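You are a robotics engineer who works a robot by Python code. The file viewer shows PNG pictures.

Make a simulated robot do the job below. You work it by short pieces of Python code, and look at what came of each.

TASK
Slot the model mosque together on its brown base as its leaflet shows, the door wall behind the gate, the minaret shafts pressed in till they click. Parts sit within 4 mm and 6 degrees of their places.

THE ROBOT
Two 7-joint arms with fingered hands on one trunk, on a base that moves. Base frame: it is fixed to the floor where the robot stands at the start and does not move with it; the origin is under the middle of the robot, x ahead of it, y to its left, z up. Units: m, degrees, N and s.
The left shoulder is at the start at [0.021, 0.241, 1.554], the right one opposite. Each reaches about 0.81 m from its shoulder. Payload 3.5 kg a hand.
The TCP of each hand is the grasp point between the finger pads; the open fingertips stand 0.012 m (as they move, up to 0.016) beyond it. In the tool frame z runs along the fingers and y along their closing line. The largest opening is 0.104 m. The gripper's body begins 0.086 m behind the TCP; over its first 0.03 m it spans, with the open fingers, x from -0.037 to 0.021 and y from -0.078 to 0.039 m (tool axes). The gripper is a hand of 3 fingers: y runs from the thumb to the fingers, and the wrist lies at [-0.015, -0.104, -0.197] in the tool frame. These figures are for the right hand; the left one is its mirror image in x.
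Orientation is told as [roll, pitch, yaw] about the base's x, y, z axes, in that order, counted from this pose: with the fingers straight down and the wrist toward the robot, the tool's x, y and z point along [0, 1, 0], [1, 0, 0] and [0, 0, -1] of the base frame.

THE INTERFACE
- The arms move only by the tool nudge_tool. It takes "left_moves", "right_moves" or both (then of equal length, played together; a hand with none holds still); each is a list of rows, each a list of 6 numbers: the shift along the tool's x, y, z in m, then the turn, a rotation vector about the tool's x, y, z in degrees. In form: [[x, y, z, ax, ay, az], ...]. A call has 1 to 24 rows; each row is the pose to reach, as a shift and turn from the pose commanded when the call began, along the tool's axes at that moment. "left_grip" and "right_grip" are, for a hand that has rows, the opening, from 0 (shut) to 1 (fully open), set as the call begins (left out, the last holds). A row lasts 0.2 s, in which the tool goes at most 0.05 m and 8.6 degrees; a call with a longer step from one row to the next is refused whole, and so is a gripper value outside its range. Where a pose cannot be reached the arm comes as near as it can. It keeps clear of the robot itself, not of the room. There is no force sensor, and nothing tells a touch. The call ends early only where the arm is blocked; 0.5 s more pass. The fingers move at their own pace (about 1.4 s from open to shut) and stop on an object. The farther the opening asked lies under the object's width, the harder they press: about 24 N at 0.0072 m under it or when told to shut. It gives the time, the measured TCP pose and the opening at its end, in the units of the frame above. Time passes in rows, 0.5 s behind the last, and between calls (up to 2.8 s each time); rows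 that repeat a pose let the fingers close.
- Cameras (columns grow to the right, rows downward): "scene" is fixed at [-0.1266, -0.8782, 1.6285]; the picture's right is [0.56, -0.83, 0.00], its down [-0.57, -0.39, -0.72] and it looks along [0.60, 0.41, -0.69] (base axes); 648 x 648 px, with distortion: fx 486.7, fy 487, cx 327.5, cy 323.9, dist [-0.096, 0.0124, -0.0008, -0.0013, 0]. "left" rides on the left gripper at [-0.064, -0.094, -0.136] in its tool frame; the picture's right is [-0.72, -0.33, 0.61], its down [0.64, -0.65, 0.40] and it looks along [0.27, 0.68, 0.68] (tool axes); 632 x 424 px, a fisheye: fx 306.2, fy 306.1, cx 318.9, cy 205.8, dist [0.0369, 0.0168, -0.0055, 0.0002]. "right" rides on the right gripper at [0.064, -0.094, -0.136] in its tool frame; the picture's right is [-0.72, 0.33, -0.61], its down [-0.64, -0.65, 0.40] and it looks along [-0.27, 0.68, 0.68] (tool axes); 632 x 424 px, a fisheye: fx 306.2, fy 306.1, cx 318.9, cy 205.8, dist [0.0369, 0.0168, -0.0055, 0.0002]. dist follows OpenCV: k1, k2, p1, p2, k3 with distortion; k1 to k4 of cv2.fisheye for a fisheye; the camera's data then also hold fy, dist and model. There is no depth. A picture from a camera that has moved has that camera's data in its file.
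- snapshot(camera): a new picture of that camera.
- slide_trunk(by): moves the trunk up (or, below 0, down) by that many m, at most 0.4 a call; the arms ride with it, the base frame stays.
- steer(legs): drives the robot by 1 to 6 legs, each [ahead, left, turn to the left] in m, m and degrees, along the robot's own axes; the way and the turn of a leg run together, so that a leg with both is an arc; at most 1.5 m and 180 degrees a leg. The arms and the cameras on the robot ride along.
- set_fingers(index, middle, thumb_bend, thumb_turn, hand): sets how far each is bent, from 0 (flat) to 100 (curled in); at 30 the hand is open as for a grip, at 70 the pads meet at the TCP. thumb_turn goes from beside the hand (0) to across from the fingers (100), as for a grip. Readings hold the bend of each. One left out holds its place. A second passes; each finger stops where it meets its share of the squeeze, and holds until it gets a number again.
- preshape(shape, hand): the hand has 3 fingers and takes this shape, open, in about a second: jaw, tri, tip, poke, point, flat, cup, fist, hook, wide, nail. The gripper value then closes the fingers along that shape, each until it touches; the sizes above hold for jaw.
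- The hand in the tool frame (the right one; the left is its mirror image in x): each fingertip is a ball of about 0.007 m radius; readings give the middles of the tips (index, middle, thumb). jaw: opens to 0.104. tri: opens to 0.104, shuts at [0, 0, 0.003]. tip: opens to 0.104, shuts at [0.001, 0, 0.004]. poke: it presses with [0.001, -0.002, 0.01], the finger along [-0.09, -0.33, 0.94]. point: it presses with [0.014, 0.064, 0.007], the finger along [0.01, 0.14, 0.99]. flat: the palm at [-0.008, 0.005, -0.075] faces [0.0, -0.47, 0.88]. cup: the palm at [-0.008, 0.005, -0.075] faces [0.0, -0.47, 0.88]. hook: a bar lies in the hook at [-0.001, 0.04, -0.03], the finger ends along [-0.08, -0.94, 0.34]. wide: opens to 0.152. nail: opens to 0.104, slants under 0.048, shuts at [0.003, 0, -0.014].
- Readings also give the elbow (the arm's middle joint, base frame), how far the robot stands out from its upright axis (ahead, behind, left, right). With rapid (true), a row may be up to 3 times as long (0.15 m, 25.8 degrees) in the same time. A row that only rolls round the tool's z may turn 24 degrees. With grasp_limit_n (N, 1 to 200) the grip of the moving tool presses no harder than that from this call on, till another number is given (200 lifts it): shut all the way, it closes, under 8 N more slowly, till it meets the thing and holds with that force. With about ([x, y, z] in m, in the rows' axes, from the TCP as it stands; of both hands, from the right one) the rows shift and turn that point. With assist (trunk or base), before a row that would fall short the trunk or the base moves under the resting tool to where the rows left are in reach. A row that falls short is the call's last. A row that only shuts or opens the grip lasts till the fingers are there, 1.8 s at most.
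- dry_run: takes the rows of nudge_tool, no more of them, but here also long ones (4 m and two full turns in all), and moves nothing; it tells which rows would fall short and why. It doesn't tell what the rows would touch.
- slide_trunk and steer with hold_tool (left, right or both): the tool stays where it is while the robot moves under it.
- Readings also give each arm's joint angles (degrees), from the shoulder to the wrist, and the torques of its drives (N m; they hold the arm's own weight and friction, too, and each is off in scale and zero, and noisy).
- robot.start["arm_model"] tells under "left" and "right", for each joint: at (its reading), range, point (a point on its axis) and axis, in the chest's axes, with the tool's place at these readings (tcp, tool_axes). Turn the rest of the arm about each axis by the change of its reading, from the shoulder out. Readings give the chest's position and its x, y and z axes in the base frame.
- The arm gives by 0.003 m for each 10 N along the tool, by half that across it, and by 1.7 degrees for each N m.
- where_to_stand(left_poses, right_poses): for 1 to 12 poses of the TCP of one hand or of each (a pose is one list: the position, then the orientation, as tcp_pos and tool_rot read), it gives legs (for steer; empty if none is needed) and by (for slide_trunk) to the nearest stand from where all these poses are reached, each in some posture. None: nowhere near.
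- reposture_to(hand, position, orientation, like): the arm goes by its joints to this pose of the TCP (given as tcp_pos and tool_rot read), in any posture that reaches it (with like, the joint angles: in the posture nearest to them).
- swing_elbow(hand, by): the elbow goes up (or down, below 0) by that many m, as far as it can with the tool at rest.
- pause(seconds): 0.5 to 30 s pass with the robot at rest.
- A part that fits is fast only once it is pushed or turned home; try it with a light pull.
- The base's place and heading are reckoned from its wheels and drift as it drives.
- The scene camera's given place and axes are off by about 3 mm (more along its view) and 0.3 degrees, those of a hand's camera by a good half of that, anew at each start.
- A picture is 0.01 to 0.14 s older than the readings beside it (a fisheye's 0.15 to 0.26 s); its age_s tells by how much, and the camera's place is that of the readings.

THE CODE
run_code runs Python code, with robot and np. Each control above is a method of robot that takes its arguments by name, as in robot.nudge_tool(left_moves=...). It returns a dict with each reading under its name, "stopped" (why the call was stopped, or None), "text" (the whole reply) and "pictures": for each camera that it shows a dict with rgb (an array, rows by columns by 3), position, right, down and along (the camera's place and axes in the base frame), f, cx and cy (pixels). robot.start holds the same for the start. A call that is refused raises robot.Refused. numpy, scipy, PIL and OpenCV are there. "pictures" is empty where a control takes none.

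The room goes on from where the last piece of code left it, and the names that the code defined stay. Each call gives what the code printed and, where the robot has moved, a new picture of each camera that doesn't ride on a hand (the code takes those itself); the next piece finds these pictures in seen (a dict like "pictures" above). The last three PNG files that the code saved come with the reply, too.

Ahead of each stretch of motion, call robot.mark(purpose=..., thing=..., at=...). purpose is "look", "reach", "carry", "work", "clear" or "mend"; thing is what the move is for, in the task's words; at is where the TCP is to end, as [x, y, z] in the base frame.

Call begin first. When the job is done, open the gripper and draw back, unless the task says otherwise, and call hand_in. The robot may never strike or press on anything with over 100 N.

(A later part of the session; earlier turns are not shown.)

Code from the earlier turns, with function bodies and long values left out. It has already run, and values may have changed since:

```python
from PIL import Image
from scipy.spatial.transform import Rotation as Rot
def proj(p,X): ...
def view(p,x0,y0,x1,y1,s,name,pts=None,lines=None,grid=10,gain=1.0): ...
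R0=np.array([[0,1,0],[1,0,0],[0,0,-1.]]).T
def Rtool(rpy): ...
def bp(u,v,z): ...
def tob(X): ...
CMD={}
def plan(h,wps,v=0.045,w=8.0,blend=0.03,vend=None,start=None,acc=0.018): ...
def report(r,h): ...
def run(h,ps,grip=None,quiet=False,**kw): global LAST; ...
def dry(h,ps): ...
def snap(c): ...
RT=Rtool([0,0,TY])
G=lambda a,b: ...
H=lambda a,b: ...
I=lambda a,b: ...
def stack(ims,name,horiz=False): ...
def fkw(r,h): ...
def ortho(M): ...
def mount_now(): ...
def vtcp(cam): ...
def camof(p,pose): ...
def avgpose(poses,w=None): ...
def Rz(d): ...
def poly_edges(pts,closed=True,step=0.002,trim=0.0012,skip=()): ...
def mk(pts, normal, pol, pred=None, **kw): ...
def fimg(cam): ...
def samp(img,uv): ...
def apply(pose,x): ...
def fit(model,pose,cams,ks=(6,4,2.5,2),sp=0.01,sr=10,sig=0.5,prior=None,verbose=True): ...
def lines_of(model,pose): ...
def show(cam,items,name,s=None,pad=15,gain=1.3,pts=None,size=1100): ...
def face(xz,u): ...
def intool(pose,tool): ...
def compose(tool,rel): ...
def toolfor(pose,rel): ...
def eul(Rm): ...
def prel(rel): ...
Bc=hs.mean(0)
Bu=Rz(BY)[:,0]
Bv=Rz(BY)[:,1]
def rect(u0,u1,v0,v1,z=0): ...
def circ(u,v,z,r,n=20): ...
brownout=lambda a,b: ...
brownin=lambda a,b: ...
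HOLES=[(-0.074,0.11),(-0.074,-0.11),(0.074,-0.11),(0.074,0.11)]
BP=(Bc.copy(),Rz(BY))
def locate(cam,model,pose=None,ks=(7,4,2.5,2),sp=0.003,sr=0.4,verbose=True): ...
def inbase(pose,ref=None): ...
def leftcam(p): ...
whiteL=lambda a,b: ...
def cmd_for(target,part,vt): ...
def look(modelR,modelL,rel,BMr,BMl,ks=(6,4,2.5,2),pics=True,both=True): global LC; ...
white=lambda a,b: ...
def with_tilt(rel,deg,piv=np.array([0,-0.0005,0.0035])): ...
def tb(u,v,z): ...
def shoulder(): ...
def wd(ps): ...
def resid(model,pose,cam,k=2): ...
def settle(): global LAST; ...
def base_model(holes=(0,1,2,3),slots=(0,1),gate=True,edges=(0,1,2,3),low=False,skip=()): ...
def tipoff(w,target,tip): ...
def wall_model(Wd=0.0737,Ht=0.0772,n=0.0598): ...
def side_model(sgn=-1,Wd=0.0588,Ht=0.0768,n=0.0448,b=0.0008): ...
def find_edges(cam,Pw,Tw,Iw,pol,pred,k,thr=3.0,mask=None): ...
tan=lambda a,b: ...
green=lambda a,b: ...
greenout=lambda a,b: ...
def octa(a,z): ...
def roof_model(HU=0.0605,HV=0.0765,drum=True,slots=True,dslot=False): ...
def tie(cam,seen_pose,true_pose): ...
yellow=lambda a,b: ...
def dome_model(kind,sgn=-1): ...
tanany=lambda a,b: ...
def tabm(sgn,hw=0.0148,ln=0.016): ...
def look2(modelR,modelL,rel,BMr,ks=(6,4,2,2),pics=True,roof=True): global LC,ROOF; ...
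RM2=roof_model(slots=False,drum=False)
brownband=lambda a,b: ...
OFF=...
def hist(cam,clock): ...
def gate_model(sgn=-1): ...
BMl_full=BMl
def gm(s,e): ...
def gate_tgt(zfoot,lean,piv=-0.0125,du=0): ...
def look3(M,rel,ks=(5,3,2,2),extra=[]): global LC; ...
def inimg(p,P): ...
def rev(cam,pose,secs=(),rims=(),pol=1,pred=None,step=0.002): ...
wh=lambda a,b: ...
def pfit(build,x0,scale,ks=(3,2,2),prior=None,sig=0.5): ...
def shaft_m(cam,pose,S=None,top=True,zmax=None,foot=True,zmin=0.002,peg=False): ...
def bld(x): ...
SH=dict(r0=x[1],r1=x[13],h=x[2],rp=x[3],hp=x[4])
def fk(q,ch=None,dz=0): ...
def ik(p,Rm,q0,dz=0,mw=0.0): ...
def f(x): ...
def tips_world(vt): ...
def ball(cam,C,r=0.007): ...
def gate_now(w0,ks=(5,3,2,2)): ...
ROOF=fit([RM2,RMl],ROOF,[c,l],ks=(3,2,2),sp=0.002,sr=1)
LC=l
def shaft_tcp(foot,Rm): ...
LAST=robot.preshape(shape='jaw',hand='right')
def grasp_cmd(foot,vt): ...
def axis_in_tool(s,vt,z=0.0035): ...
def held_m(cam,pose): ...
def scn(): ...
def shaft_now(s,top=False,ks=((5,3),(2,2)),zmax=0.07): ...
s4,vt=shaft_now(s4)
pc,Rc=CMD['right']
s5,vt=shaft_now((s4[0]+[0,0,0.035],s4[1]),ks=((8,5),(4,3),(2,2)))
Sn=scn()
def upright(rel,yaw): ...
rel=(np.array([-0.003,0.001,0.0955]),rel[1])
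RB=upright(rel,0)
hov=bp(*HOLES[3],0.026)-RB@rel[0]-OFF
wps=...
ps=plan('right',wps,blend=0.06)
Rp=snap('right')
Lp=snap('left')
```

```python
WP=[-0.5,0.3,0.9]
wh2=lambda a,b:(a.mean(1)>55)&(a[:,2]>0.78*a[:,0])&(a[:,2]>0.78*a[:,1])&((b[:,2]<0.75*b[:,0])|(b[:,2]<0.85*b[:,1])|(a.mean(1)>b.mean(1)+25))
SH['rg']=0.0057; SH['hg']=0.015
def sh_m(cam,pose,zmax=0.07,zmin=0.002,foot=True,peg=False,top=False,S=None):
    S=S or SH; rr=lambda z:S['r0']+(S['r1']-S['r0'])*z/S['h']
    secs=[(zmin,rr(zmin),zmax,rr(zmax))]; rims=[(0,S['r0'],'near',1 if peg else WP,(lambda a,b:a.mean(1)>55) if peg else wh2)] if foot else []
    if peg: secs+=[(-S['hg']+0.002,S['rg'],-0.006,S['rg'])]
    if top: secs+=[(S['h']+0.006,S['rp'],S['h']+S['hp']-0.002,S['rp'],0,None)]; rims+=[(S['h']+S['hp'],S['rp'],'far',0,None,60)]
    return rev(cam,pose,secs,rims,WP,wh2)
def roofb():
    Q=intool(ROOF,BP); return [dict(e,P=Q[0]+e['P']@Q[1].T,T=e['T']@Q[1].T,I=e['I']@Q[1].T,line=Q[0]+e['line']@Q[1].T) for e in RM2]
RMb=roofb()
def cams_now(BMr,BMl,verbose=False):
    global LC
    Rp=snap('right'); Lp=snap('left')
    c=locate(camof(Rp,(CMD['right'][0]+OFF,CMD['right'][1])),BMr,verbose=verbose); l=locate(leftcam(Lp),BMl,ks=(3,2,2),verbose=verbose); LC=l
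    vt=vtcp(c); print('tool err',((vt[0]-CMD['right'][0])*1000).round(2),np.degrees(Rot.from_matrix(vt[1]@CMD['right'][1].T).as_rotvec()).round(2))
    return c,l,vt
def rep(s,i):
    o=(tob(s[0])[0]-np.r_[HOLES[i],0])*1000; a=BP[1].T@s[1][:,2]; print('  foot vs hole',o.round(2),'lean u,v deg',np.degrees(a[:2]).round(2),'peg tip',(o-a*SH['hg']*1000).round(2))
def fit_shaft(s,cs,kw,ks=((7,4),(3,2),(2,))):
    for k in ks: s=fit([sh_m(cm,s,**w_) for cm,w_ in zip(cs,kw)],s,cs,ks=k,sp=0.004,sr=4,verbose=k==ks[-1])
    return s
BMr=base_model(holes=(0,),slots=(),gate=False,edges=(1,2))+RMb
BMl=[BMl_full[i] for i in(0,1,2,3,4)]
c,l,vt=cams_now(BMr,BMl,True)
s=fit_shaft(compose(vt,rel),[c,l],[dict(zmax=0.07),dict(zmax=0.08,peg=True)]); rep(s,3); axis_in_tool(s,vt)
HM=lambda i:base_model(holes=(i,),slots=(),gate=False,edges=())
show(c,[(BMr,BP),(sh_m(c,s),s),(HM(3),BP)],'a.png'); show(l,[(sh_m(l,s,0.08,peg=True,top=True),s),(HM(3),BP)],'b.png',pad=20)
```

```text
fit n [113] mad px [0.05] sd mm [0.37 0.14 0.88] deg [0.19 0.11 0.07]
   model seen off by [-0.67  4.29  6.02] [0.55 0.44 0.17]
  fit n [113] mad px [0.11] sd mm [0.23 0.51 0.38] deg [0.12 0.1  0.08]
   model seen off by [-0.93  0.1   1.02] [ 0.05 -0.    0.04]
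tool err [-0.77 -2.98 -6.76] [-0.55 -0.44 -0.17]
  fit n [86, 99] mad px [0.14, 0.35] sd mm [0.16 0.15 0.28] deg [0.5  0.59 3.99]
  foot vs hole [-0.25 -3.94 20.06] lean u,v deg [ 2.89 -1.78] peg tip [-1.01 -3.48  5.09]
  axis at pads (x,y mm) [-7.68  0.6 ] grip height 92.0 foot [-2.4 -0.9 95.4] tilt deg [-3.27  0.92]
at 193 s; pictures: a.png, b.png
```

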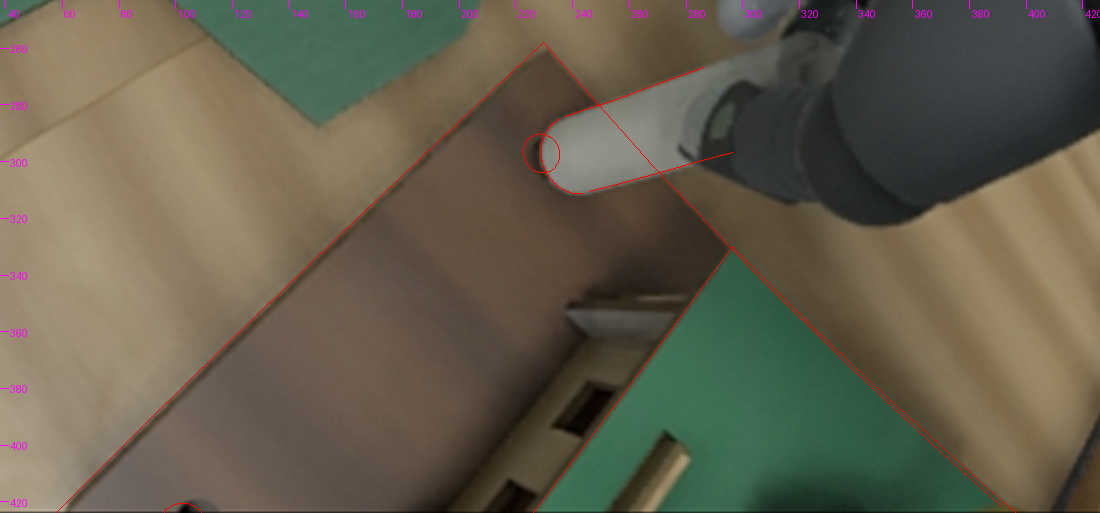

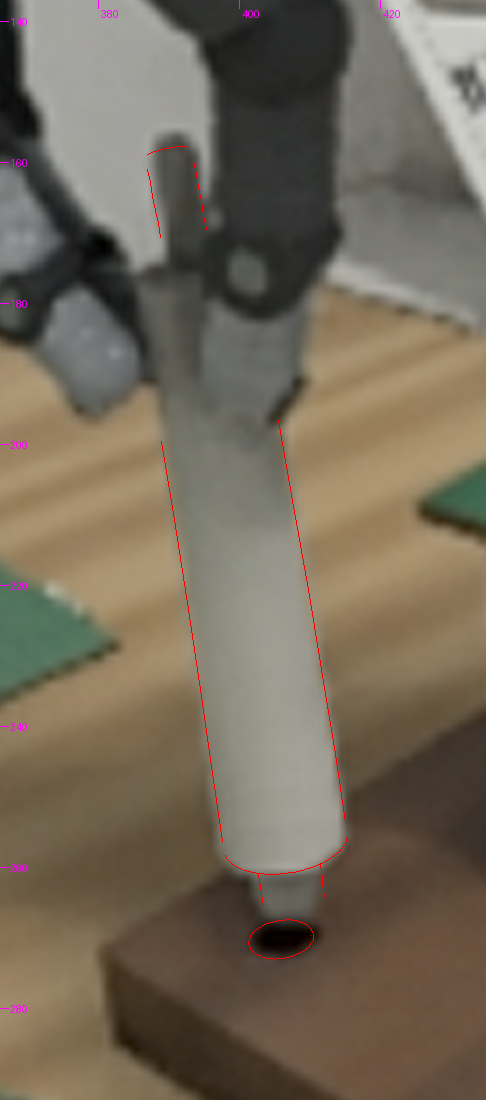

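```python
HU,HV=0.0998,0.1345
def base_sil(campos,edges=(0,1,2,3),zb=-0.0228):
    q=tob(campos)[0]; o=rect(-HU,HU,-HV,HV); out=[q[1]<-HV,q[0]>HU,q[1]>HV,q[0]<-HU]; M=[]
    for i in edges:
        a,b=np.array(o[i],float),np.array(o[(i+1)%4],float)
        if out[i]:
            if i==3: continue
            a[2]=b[2]=zb
        M.append(mk([a,b],(0,0,1),-1,(lambda a,b:a.mean(1)<b.mean(1)-10) if out[i] else brownin,closed=False,step=0.005,trim=0.004))
    return M
c0=camof(Rp,(CMD['right'][0]+OFF,CMD['right'][1])); print(tob(c0['position']))
for nm,M in (('roof+back+holes',base_sil(c0['position'],(1,))+HM(3)+HM(0)+RMb),('all',base_sil(c0['position'],(1,2))+HM(3)+HM(0)+RMb)):
    c=locate(c0,M,ks=(5,3,2,2),sp=0.002); vt=vtcp(c); print(nm,'tool err',((vt[0]-CMD['right'][0])*1000).round(2))
    s=fit_shaft(compose(vt,rel),[c,l],[dict(zmax=0.07),dict(zmax=0.08,peg=False)]); rep(s,3); axis_in_tool(s,vt)
show(c,[(M,BP),(sh_m(c,s),s)],'a.png'); show(l,[(sh_m(l,s,0.08,peg=True,top=True),s),(HM(3),BP)],'b.png',pad=20)
view(c,205,265,275,325,14,'c.png',gain=1.5,lines=lines_of(HM(3),BP)+lines_of(sh_m(c,s),s))
```

```text
[[-0.0262  0.1585  0.2606]]
  fit n [88] mad px [0.06] sd mm [0.36 0.36 0.8 ] deg [0.16 0.12 0.11]
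   model seen off by [1.07 1.03 1.17] [0.25 0.54 0.12]
roof+back+holes tool err [-2.83 -0.22 -1.29]
  fit n [90, 93] mad px [0.11, 0.2] sd mm [0.16 0.14 0.28] deg [0.43 0.51 4.  ]
  foot vs hole [-1.54 -1.95 22.38] lean u,v deg [-0.7  -0.16] peg tip [-1.36 -1.91  7.38]
  axis at pads (x,y mm) [-4.45 -3.29] grip height 95.0 foot [-3.4  0.3 98.5] tilt deg [-0.62 -2.14]
  fit n [126] mad px [0.07] sd mm [0.24 0.14 0.59] deg [0.12 0.11 0.06]
   model seen off by [1.05 1.52 1.4 ] [0.43 0.49 0.16]
all tool err [-2.64 -0.39 -1.9 ]
  fit n [89, 93] mad px [0.11, 0.21] sd mm [0.15 0.14 0.28] deg [0.44 0.52 4.  ]
  foot vs hole [-1.41 -2.3  22.05] lean u,v deg [-0.18 -0.28] peg tip [-1.37 -2.22  7.05]
  axis at pads (x,y mm) [-5.03 -2.64] grip height 94.8 foot [-3.3  0.2 98.2] tilt deg [-1.04 -1.72]
at 193 s; pictures: a.png, b.png, c.png
```

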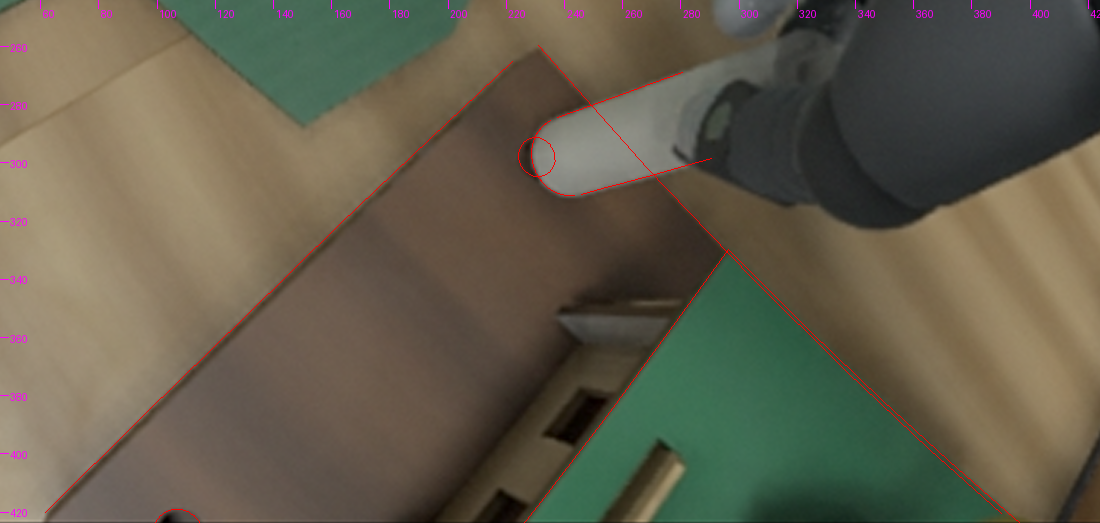

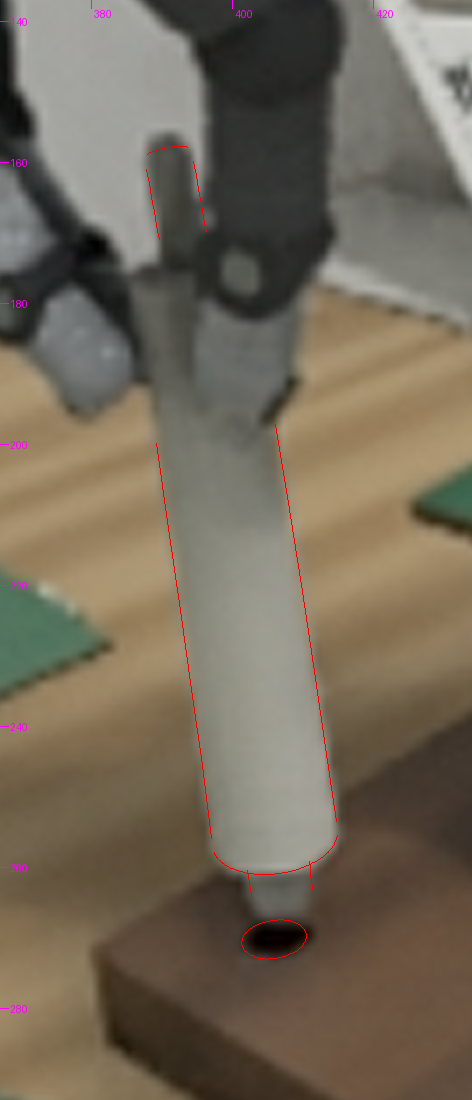

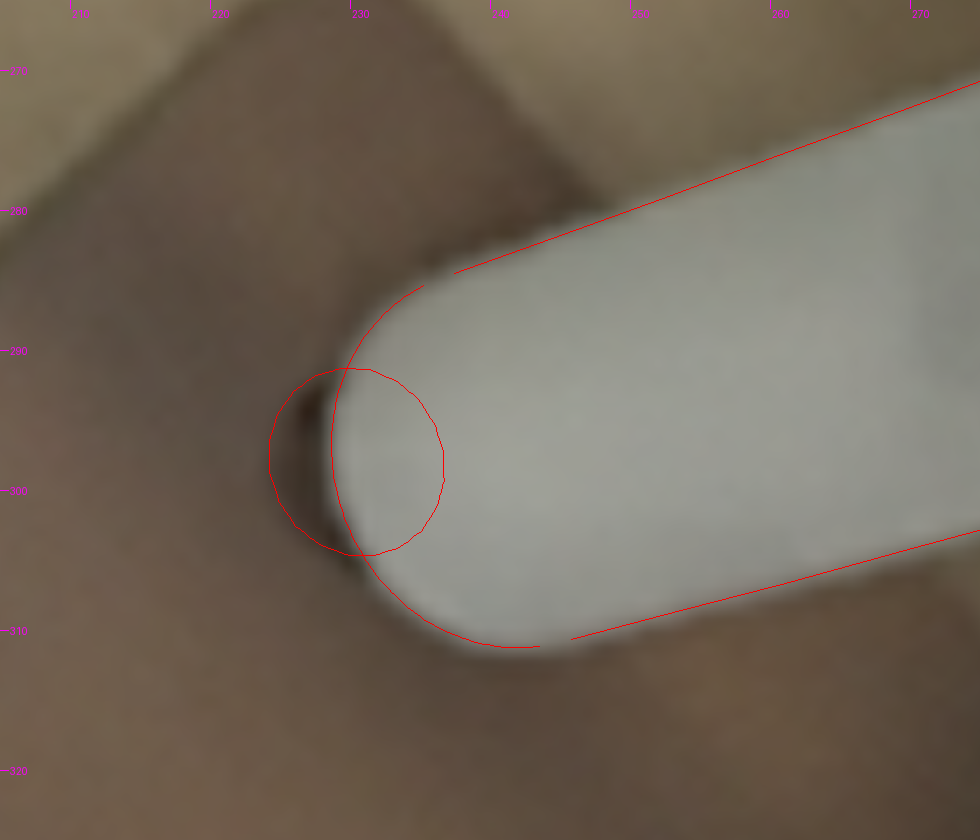

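```python
BMr=M; BMl=BMl_full[:6]
l=locate(leftcam(Lp),BMl,ks=(3,2,2)); LC=l
s=fit_shaft(s,[c,l],[dict(zmax=0.07),dict(zmax=0.08)]); rep(s,3); rel=intool(s,vt)
def shaft_cmd(i,zfoot,s,vt,gain=1.0):
    """command that stands the held shaft upright with its foot zfoot over hole i"""
    pc,Rc=CMD['right']; a=s[1][:,2]; ax=np.cross(a,[0,0,1.]); Q=Rot.from_rotvec(ax*gain).as_matrix()
    return pc+(bp(*HOLES[i],zfoot)+Q@(vt[0]-s[0])-vt[0]), Q@Rc
pa,Ra=shaft_cmd(3,0.019,s,vt); pb,Rb=shaft_cmd(3,0.0135,s,vt)
print(pa-CMD['right'][0])
run('right',[(pa,Ra),((pa+pb)/2,Ra),(pb,Rb)]); settle()
BMl5=[BMl_full[i] for i in(0,1,2,3,4)]
def look_shaft(i,rel,BMr,BMl,fixl=True):
    global LC
    Rp=snap('right'); Lp=snap('left')
    c=locate(camof(Rp,(CMD['right'][0]+OFF,CMD['right'][1])),BMr,ks=(5,3,2,2),sp=0.002,verbose=False); l=leftcam(Lp)
    if not fixl: l=locate(l,BMl,ks=(3,2,2),sp=0.0007,sr=0.1,verbose=False); LC=l
    vt=vtcp(c); print('tool err',((vt[0]-CMD['right'][0])*1000).round(2),np.degrees(Rot.from_matrix(vt[1]@CMD['right'][1].T).as_rotvec()).round(2),'tool z',round((vt[0][2]-Bc[2])*1000,2))
    s=fit_shaft(compose(vt,rel),[c,l],[dict(zmax=0.07),dict(zmax=0.08)]); rep(s,i); axis_in_tool(s,vt)
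    return c,l,vt,s
OFF=np.array([-0.0025,0.0,-0.0015])
c,l,vt,s=look_shaft(3,rel,BMr,BMl)
show(l,[(sh_m(l,s,0.08),s)],'b.png',pad=22); view(c,205,265,275,325,10,'c.png',gain=1.5,lines=lines_of(sh_m(c,s),s))
```

```text
fit n [131] mad px [0.15] sd mm [0.22 0.43 0.33] deg [0.11 0.09 0.07]
   model seen off by [-0.08 -0.24 -0.08] [-0.06 -0.04 -0.07]
  fit n [89, 92] mad px [0.13, 0.26] sd mm [0.16 0.14 0.28] deg [0.45 0.54 4.  ]
  foot vs hole [-1.3  -2.28 21.9 ] lean u,v deg [-0.22 -0.36] peg tip [-1.24 -2.19  6.9 ]
[ 0.0023  0.0025 -0.0029]
t=193.5 right stop=None cmd=[ 0.6624 -0.0841  0.9587] rpy=[-0.7  2.3 -0. ] err(mm)=[-1.9 -0.5 -1.7] rot err=[-0.  -0.2 -0.2] w=0.0123 q=[58.3, -5.2, -73.5, 50.7, 19.1, -68.4, 69.8] elbow=[0.4127, -0.3268, 1.2128]
t=194.0 right stop=None cmd=[ 0.6624 -0.0841  0.9587] rpy=[-0.7  2.3 -0. ] err(mm)=[-2.1 -0.2 -1.5] rot err=[-0.  -0.2 -0.2] w=0.0123 q=[58.2, -5.2, -73.4, 50.8, 19.1, -68.5, 69.8] elbow=[0.4127, -0.3268, 1.2128]
tool err [-2.63  0.26 -2.23] [-0.41 -0.34 -0.13] tool z 111.41
  fit n [88, 97] mad px [0.14, 0.26] sd mm [0.16 0.15 0.27] deg [0.45 0.52 4.  ]
  foot vs hole [-0.36  0.66 13.1 ] lean u,v deg [ 1.13 -0.51] peg tip [-0.66  0.79 -1.89]
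  axis at pads (x,y mm) [-6.3  -1.17] grip height 95.0 foot [-3.3  0.3 98.4] tilt deg [-1.82 -0.91]
at 194 s; pictures: scene, b.png, c.png
```

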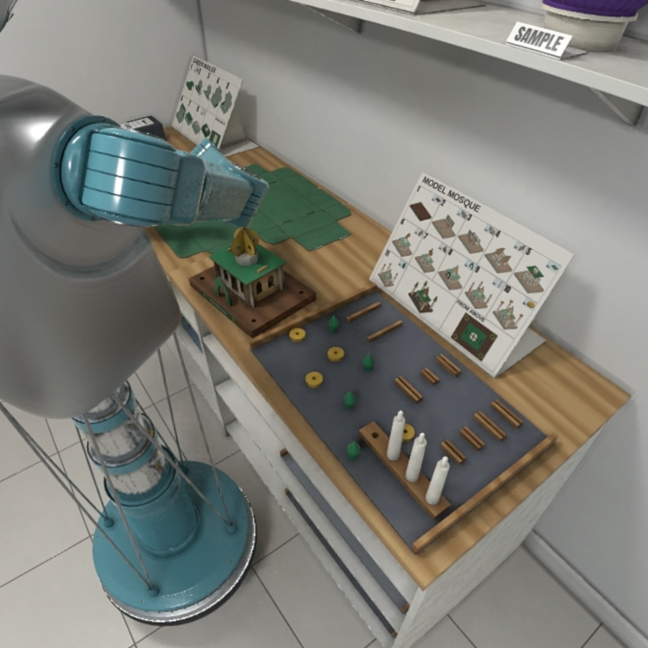

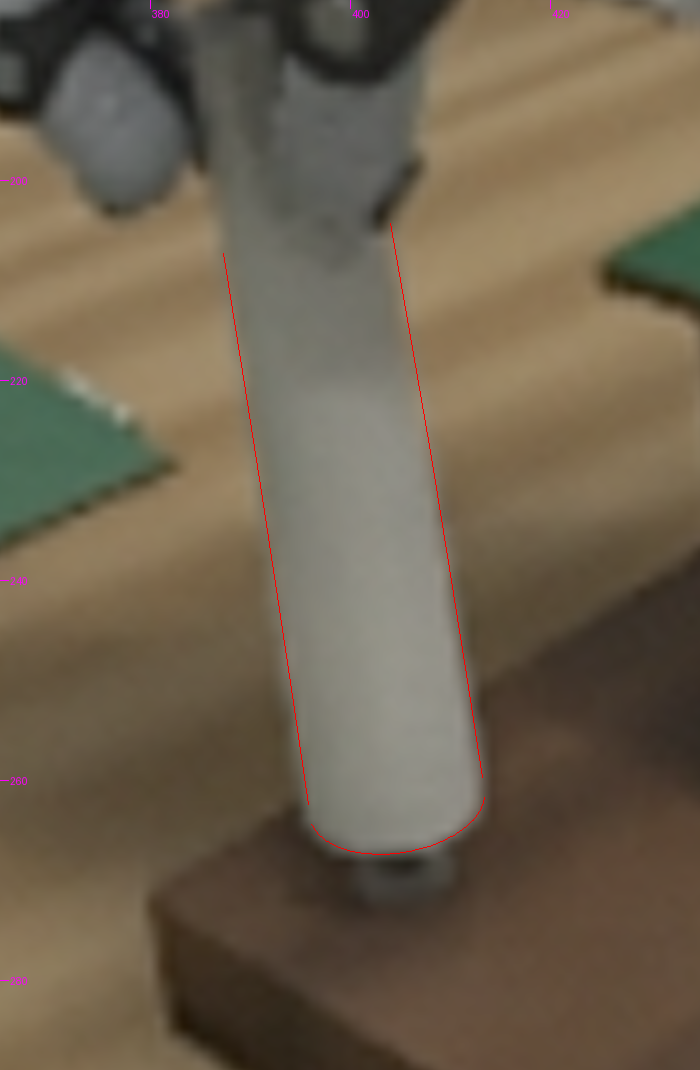

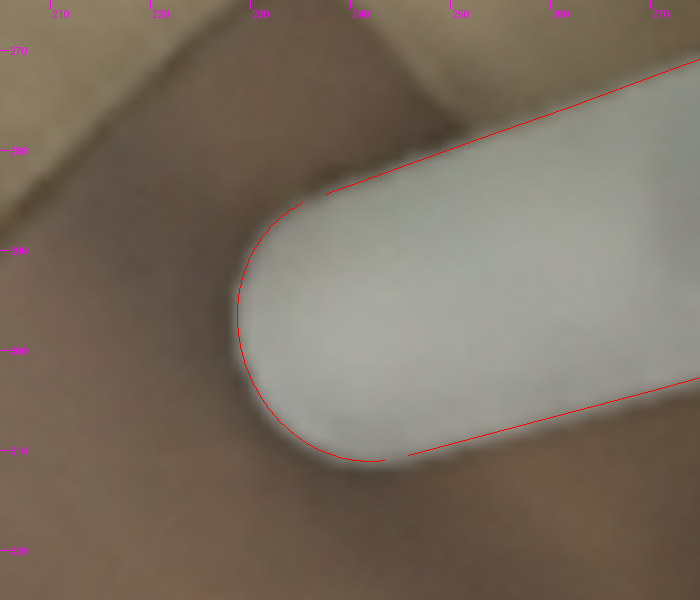

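```python
pc,Rc=CMD['right']; rel=intool(s,vt); d=0.0003*Bu-0.0005*Bv
robot.mark(purpose='work',thing='minaret shaft',at=list(pc+d+[0,0,-0.0151]))
run('right',[(pc+d+[0,0,-z],Rc) for z in(0.004,0.008,0.0115,0.0135,0.0151)]); settle(); print(LAST['right_fingertips'],LAST['right_joint torques'])
c,l,vt,s=look_shaft(3,rel,BMr,BMl)
show(l,[(sh_m(l,s,0.08),s)],'b.png',pad=22,size=900); view(l,385,245,425,285,20,'c.png',gain=1.6)
```

```text
t=195.5 right stop=None cmd=[ 0.6626 -0.0846  0.9436] rpy=[-0.7  2.3 -0. ] err(mm)=[-1.9 -1.  -0.1] rot err=[-0.  -0.2 -0.2] w=0.0111 q=[61.4, -5.5, -82.8, 47.5, 26.0, -64.3, 74.3] elbow=[0.4173, -0.3246, 1.22]
t=196.0 right stop=None cmd=[ 0.6626 -0.0846  0.9436] rpy=[-0.7  2.3 -0. ] err(mm)=[-2.1 -1.  -0.3] rot err=[-0.  -0.2 -0.2] w=0.0111 q=[61.4, -5.5, -82.8, 47.5, 25.9, -64.3, 74.2] elbow=[0.4172, -0.3243, 1.2211]
[[0.0061, 0.0125, 0.0042], [-0.0112, 0.0135, 0.004], [0.0002, -0.0156, 0.0035]] [12.32, -2.79, 3.48, 3.06, -0.42, 0.1, -0.01]
tool err [-2.31  0.39 -1.19] [-0.3  -0.39 -0.15] tool z 97.34
  fit n [88, 88] mad px [0.17, 0.19] sd mm [0.16 0.15 0.29] deg [0.48 0.57 4.  ]
  foot vs hole [ 0.15 -0.87  1.04] lean u,v deg [ 1.21 -0.16] peg tip [ -0.16  -0.83 -13.96]
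  axis at pads (x,y mm) [-6.93 -1.28] grip height 93.0 foot [-4.7 -0.1 96.5] tilt deg [-1.39 -0.72]
at 196 s; pictures: scene, b.png, c.png
```

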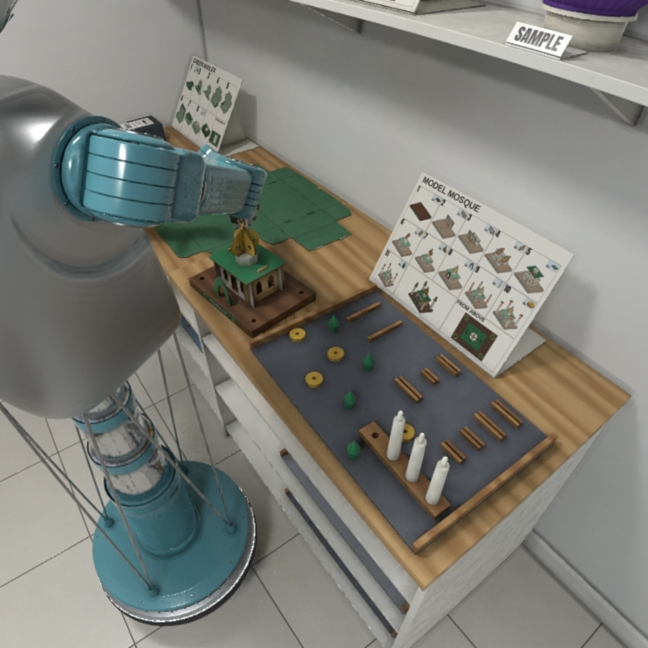

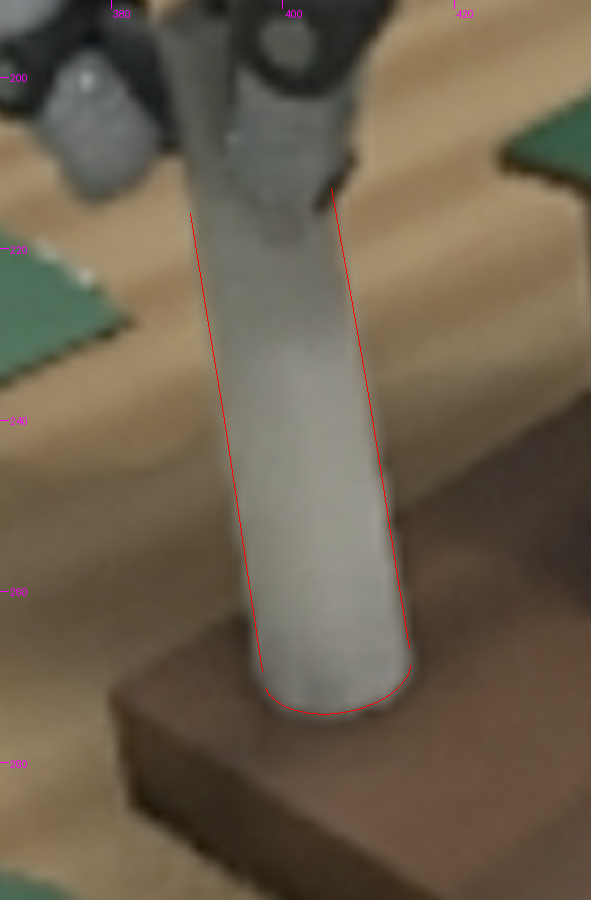

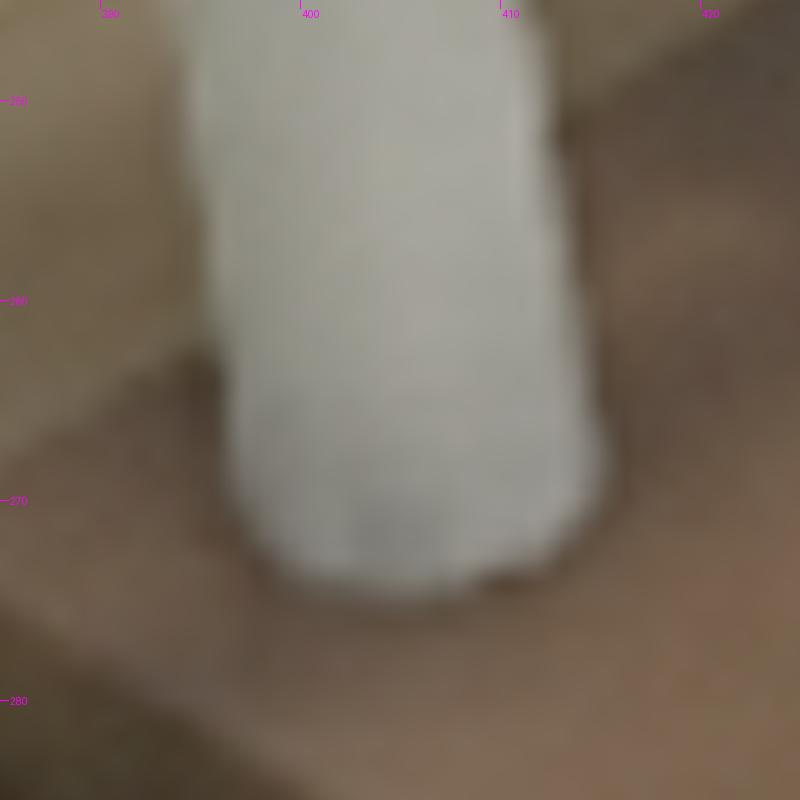

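```python
pc,Rc=CMD['right']; rel=intool(s,vt); l_prev=l
run('right',[(pc+[0,0,-z],Rc) for z in(0.002,0.004)]); settle(); print(LAST['right_fingertips'],LAST['right_joint torques'])
c,l,vt,s=look_shaft(3,rel,BMr,BMl)
def foot_row(l,i):
    """height of the foot's near rim from the left picture alone, with the shaft over hole i"""
    s0=(bp(*HOLES[i],0.001),np.eye(3)); e=rev(l,s0,rims=[(0,SH['r0'],'near',WP,None,45)])[0]
    q,n,ok=find_edges(l,s0[0]+e['P'],e['T'],e['I'],WP,None,4); a=proj(l,s0[0]+e['P']); b=proj(l,s0[0]+e['P']+[0,0,0.001])
    return 1+np.median((((q-a)*n).sum(1)/((b-a)*n).sum(1))[ok])
print('foot z by left',foot_row(l_prev,3),foot_row(l,3))
view(l,365,170,435,290,8,'c.png',gain=1.6)
```

```text
t=196.8 right stop=None cmd=[ 0.6626 -0.0846  0.9396] rpy=[-0.7  2.3 -0. ] err(mm)=[-1.3  0.6 -1.6] rot err=[ 0.1 -0.2  0. ] w=0.0111 q=[61.0, -6.2, -82.8, 45.7, 25.7, -63.1, 74.0] elbow=[0.4142, -0.3214, 1.219]
t=197.3 right stop=None cmd=[ 0.6626 -0.0846  0.9396] rpy=[-0.7  2.3 -0. ] err(mm)=[-1.2  0.3 -1.7] rot err=[-0.  -0.2 -0.2] w=0.0111 q=[61.0, -6.1, -82.8, 45.8, 25.7, -63.1, 74.0] elbow=[0.4142, -0.3214, 1.219]
[[0.0061, 0.0125, 0.0042], [-0.0112, 0.0135, 0.004], [0.0002, -0.0156, 0.0035]] [12.87, -2.49, 3.26, 2.74, -0.42, 0.15, -0.02]
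tool err [-1.92  0.38 -2.66] [-0.39 -0.32 -0.13] tool z 91.88
  fit n [87, 90] mad px [0.14, 0.16] sd mm [0.16 0.16 0.29] deg [0.52 0.59 4.  ]
  foot vs hole [-0.32 -0.65  1.57] lean u,v deg [ 0.73 -1.6 ] peg tip [ -0.51  -0.23 -13.42]
  axis at pads (x,y mm) [-8.54 -3.38] grip height 87.1 foot [-4.3 -1.  90.5] tilt deg [-2.78 -1.56]
foot z by left 1.619494720053993 1.8531902937596216
at 197 s; pictures: scene, c.png
```

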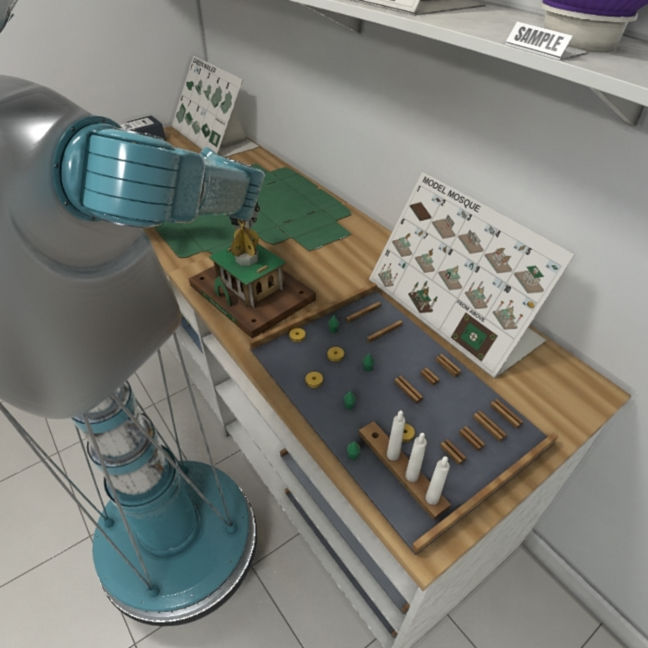

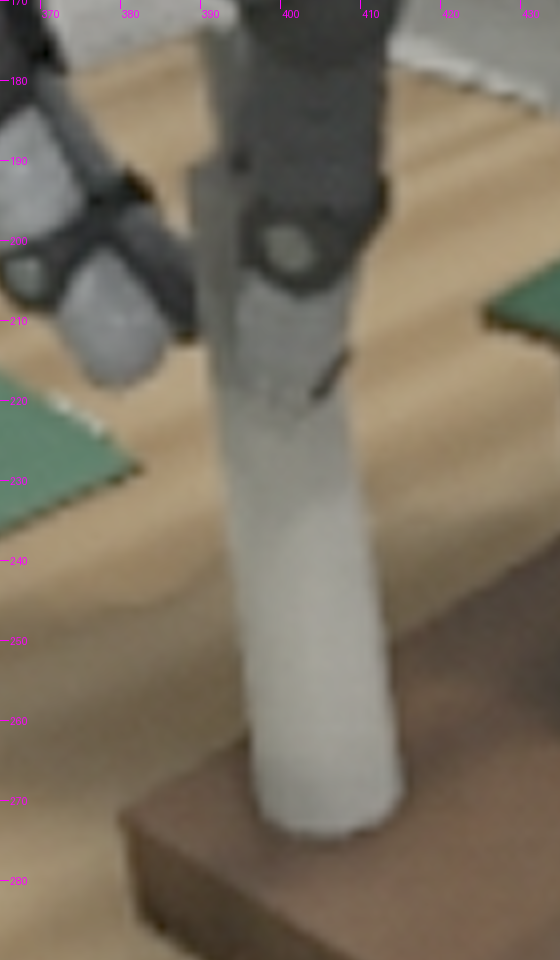

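```python
robot.mark(purpose='mend',thing='minaret shaft',at=list(CMD['right'][0]))
LAST=robot.preshape(shape='tri',hand='right'); report(LAST,'right'); print(LAST['right_fingertips'],LAST['right_bend'])
pc,Rc=CMD['right']; Rn=Rtool([0,0,0])
want=bp(*HOLES[3],0.0015)+Rn@np.array([0.001,-0.001,-0.0935])
g=pc+(want-vt[0]); Rg=Rn@vt[1].T@Rc
run('right',[((pc+g)/2,Rg),(g,Rg),(g,Rg)],grip=0.30); settle(); print(LAST['right_fingertips'],LAST['right_bend'])
rel=intool((bp(*HOLES[3],0.0015),np.eye(3)),(want,Rn))
c,l,vt,s=look_shaft(3,rel,BMr,BMl); print('foot z by left',foot_row(l,3))
view(l,355,160,435,290,8,'c.png',gain=1.6); view(c,205,215,365,335,6,'a.png',gain=1.5,lines=lines_of(sh_m(c,s),s))
```

```text
t=198.2 right stop=None cmd=[ 0.6626 -0.0846  0.9396] rpy=[-0.7  2.3 -0. ] err(mm)=[-1.1  0.1 -1.8] rot err=[-0.  -0.2 -0.2] w=0.0963 q=[60.9, -6.1, -82.8, 45.8, 25.7, -63.1, 74.0] elbow=[0.4142, -0.3214, 1.219]
[[0.0084, 0.0522, 0.0052], [-0.0087, 0.054, 0.0058], [0.0004, -0.0582, 0.002]] [34.0, 33.0, 35.0, 98.0]
t=199.3 right stop=None cmd=[ 0.658  -0.089   0.9427] rpy=[0.4 0.3 0.1] err(mm)=[-3.  -0.2 -1.8] rot err=[-0.2  0.3  0.5] w=0.0397 q=[60.2, -2.5, -83.4, 53.0, 23.5, -64.6, 76.9] elbow=[0.4182, -0.3399, 1.2162]
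t=199.8 right stop=None cmd=[ 0.658  -0.089   0.9427] rpy=[0.4 0.3 0.1] err(mm)=[-3.   0.1 -1.7] rot err=[-0.2  0.3  0.5] w=0.0296 q=[60.2, -2.5, -83.4, 53.0, 23.5, -64.6, 76.9] elbow=[0.4182, -0.3399, 1.2162]
[[0.0077, 0.0202, 0.004], [-0.0093, 0.0203, 0.0035], [-0.0002, -0.0191, 0.0019]] [60.0, 60.0, 60.0, 100.0]
tool err [-1.31  0.55 -2.59] [-0.4   0.1   0.21] tool z 95.07
  fit n [83, 100] mad px [0.14, 0.15] sd mm [0.17 0.14 0.28] deg [0.35 0.48 4.  ]
  foot vs hole [ 0.14 -0.6   1.22] lean u,v deg [ 0.33 -0.14] peg tip [  0.06  -0.57 -13.78]
  axis at pads (x,y mm) [-2.14  0.88] grip height 90.3 foot [-1.8  1.1 93.8] tilt deg [-0.23 -0.13]
foot z by left 1.5840800176863254
at 200 s; pictures: scene, c.png, a.png
```

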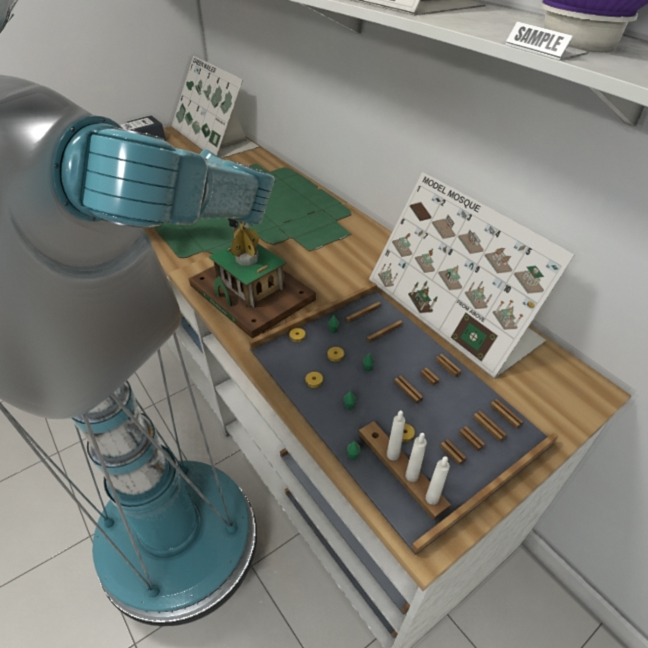

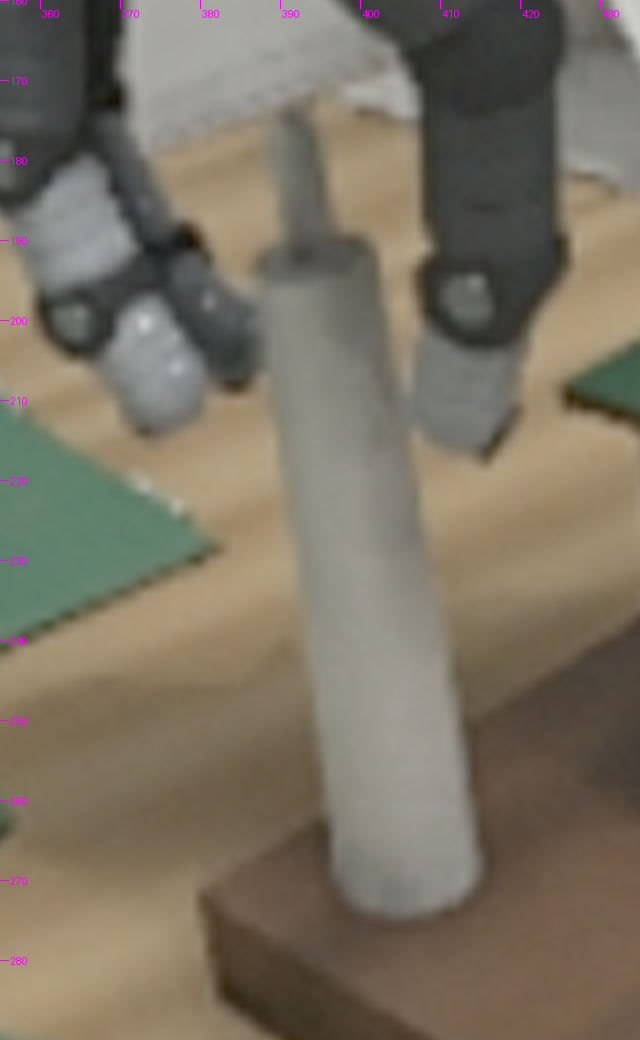

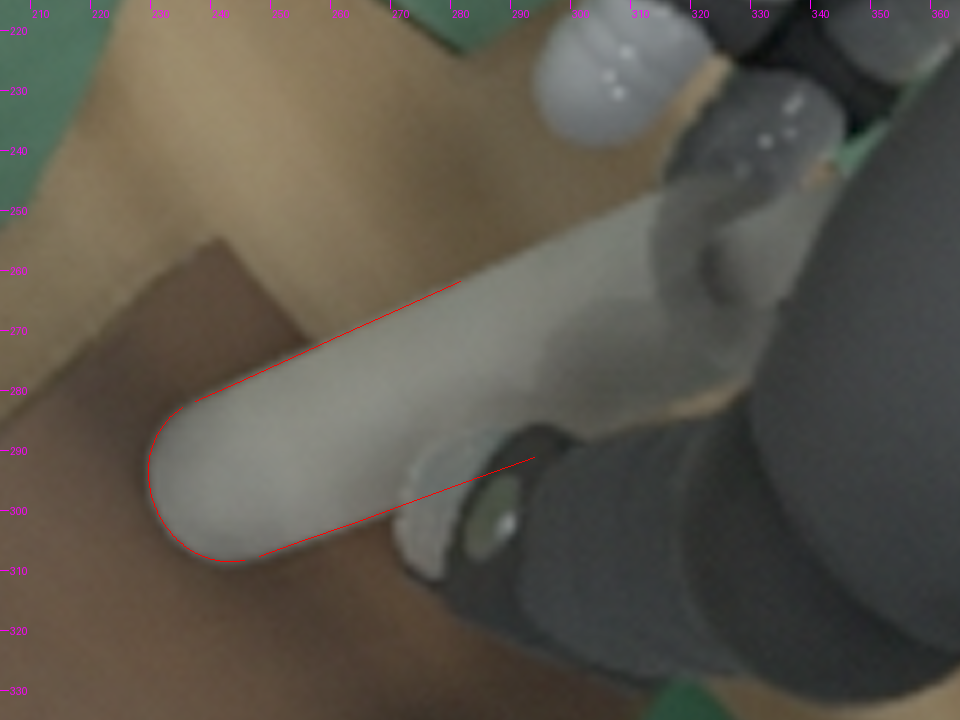

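```python
pc,Rc=CMD['right']; g=pc+Rc@np.array([-0.0014,0,0])
run('right',[(g,Rc)],quiet=True)
run('right',[(g,Rc)],grip=0.0); print(LAST['right_fingertips'],LAST['right_bend']); settle(); print(LAST['right_fingertips'],LAST['right_bend'])
rel=intool(s,vt)
c,l,vt,s=look_shaft(3,rel,BMr,BMl); print('foot z by left',foot_row(l,3))
view(l,355,160,435,290,8,'c.png',gain=1.6); view(c,205,215,365,335,6,'a.png',gain=1.5,lines=lines_of(sh_m(c,s),s))
```

```text
t=201.8 right stop=None cmd=[ 0.658  -0.0904  0.9427] rpy=[0.4 0.3 0.1] err(mm)=[-2.8 -1.4 -1.2] rot err=[-0.2  0.3  0.5] w=0.0111 q=[60.1, -1.8, -83.3, 54.1, 23.4, -64.9, 77.1] elbow=[0.4172, -0.3422, 1.2176]
[[0.0088, 0.0117, 0.0042], [-0.0087, 0.014, 0.0037], [-0.0002, -0.013, 0.0022]] [66.0, 65.0, 66.0, 100.0]
t=202.3 right stop=None cmd=[ 0.658  -0.0904  0.9427] rpy=[0.4 0.3 0.1] err(mm)=[-2.8 -1.4 -1.2] rot err=[-0.2  0.3  0.5] w=0.01 q=[60.1, -1.8, -83.4, 54.0, 23.3, -64.9, 77.1] elbow=[0.4172, -0.3422, 1.2176]
[[0.0096, 0.0105, 0.0034], [-0.0087, 0.014, 0.0037], [0.0, -0.0117, 0.0028]] [66.0, 65.0, 67.0, 100.0]
tool err [-2.09 -0.46 -2.32] [-0.46  0.04  0.21] tool z 95.33
  fit n [91, 101] mad px [0.13, 0.2] sd mm [0.17 0.14 0.27] deg [0.33 0.46 4.  ]
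  foot vs hole [-0.46 -0.55  1.27] lean u,v deg [0.69 0.06] peg tip [ -0.64  -0.56 -13.73]
  axis at pads (x,y mm) [0.66 1.71] grip height 90.6 foot [ 0.9  1.2 94. ] tilt deg [-0.17  0.32]
foot z by left 1.183165350360217
at 202 s; pictures: scene, c.png, a.png
```

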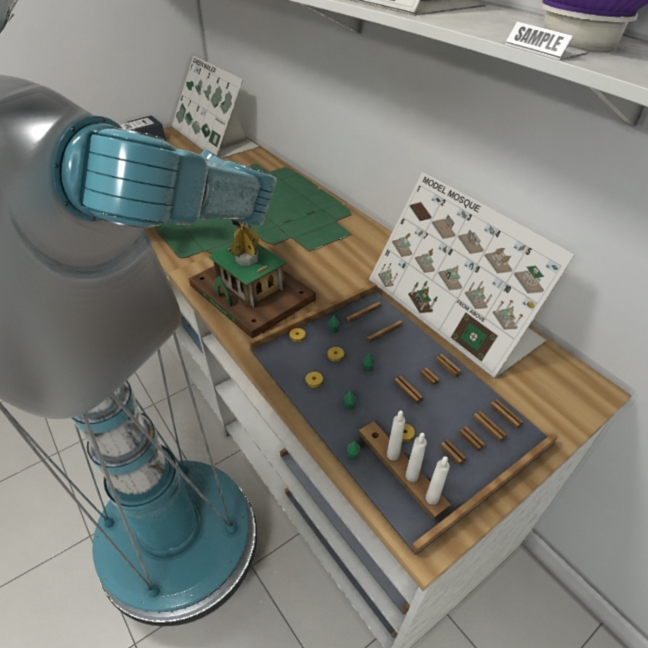

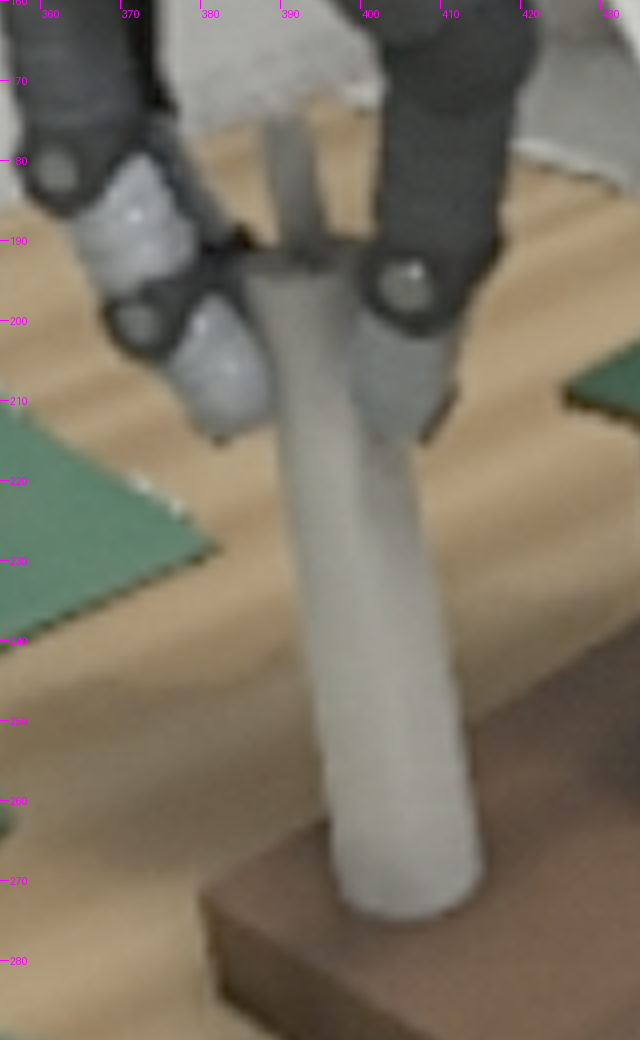

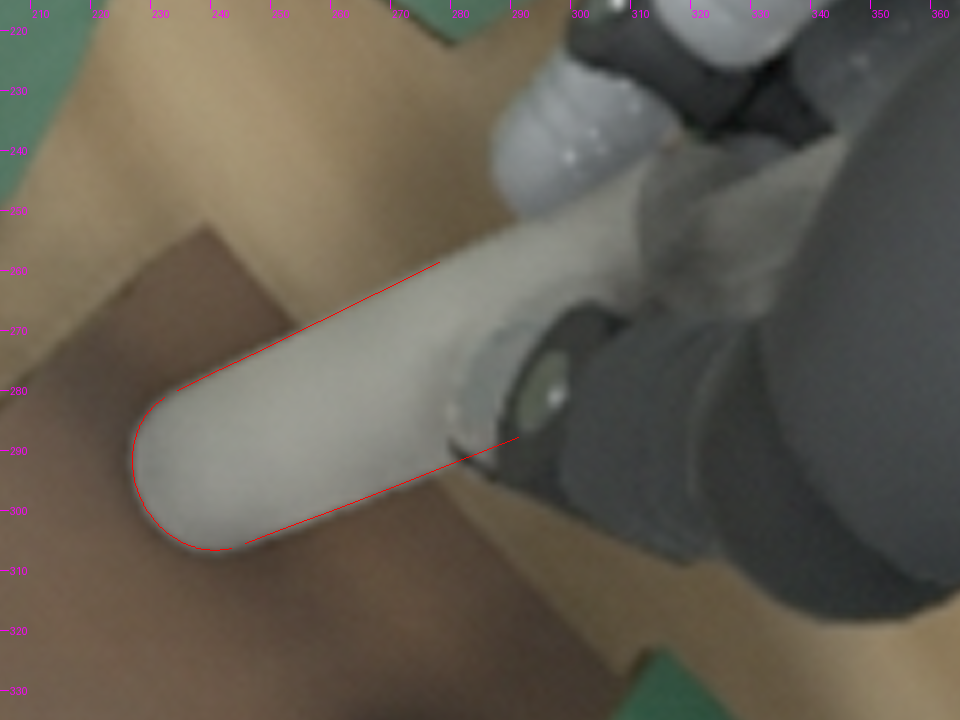

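```python
pc,Rc=CMD['right']; rel=intool(s,vt); print(LAST['right_joint torques'])
robot.mark(purpose='work',thing='minaret shaft',at=list(pc+[0,0,-0.005]))
run('right',[(pc+[0,0,-z],Rc) for z in(0.002,0.0037,0.005)]); settle(); print(LAST['right_fingertips'],LAST['right_joint torques'])
c,l,vt,s=look_shaft(3,rel,BMr,BMl); print('foot z by left',foot_row(l,3))
view(l,355,160,435,290,8,'c.png',gain=1.6)
```

```text
[12.96, -3.01, 3.74, 3.34, -0.48, 0.14, -0.02]
t=203.3 right stop=None cmd=[ 0.658  -0.0904  0.9377] rpy=[0.4 0.3 0.1] err(mm)=[-3.4 -1.1  1.2] rot err=[0.  0.1 0.4] w=0.01 q=[59.9, -2.2, -83.4, 53.5, 23.0, -64.4, 77.2] elbow=[0.4156, -0.3396, 1.2151]
t=203.8 right stop=None cmd=[ 0.658  -0.0904  0.9377] rpy=[0.4 0.3 0.1] err(mm)=[-3.3 -0.6  1.3] rot err=[0.1 0.1 0.5] w=0.0096 q=[59.9, -2.2, -83.4, 53.5, 23.0, -64.3, 77.2] elbow=[0.4156, -0.3396, 1.2151]
[[0.0082, 0.0095, 0.0027], [-0.0113, 0.0133, 0.0035], [0.0, -0.0117, 0.0028]] [10.67, -1.56, 2.83, 1.88, -0.22, -0.16, -0.02]
tool err [-2.7   1.29  0.68] [-0.26 -0.12  0.44] tool z 93.33
  fit n [88, 99] mad px [0.15, 0.35] sd mm [0.18 0.14 0.28] deg [0.36 0.49 4.  ]
  foot vs hole [-0.12 -0.38  0.35] lean u,v deg [ 1.14 -0.43] peg tip [ -0.42  -0.27 -14.64]
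  axis at pads (x,y mm) [-1.95  3.16] grip height 89.5 foot [-1.1  1.9 93. ] tilt deg [-0.55  0.81]
foot z by left 0.7705246714911442
at 204 s; pictures: scene, c.png
```

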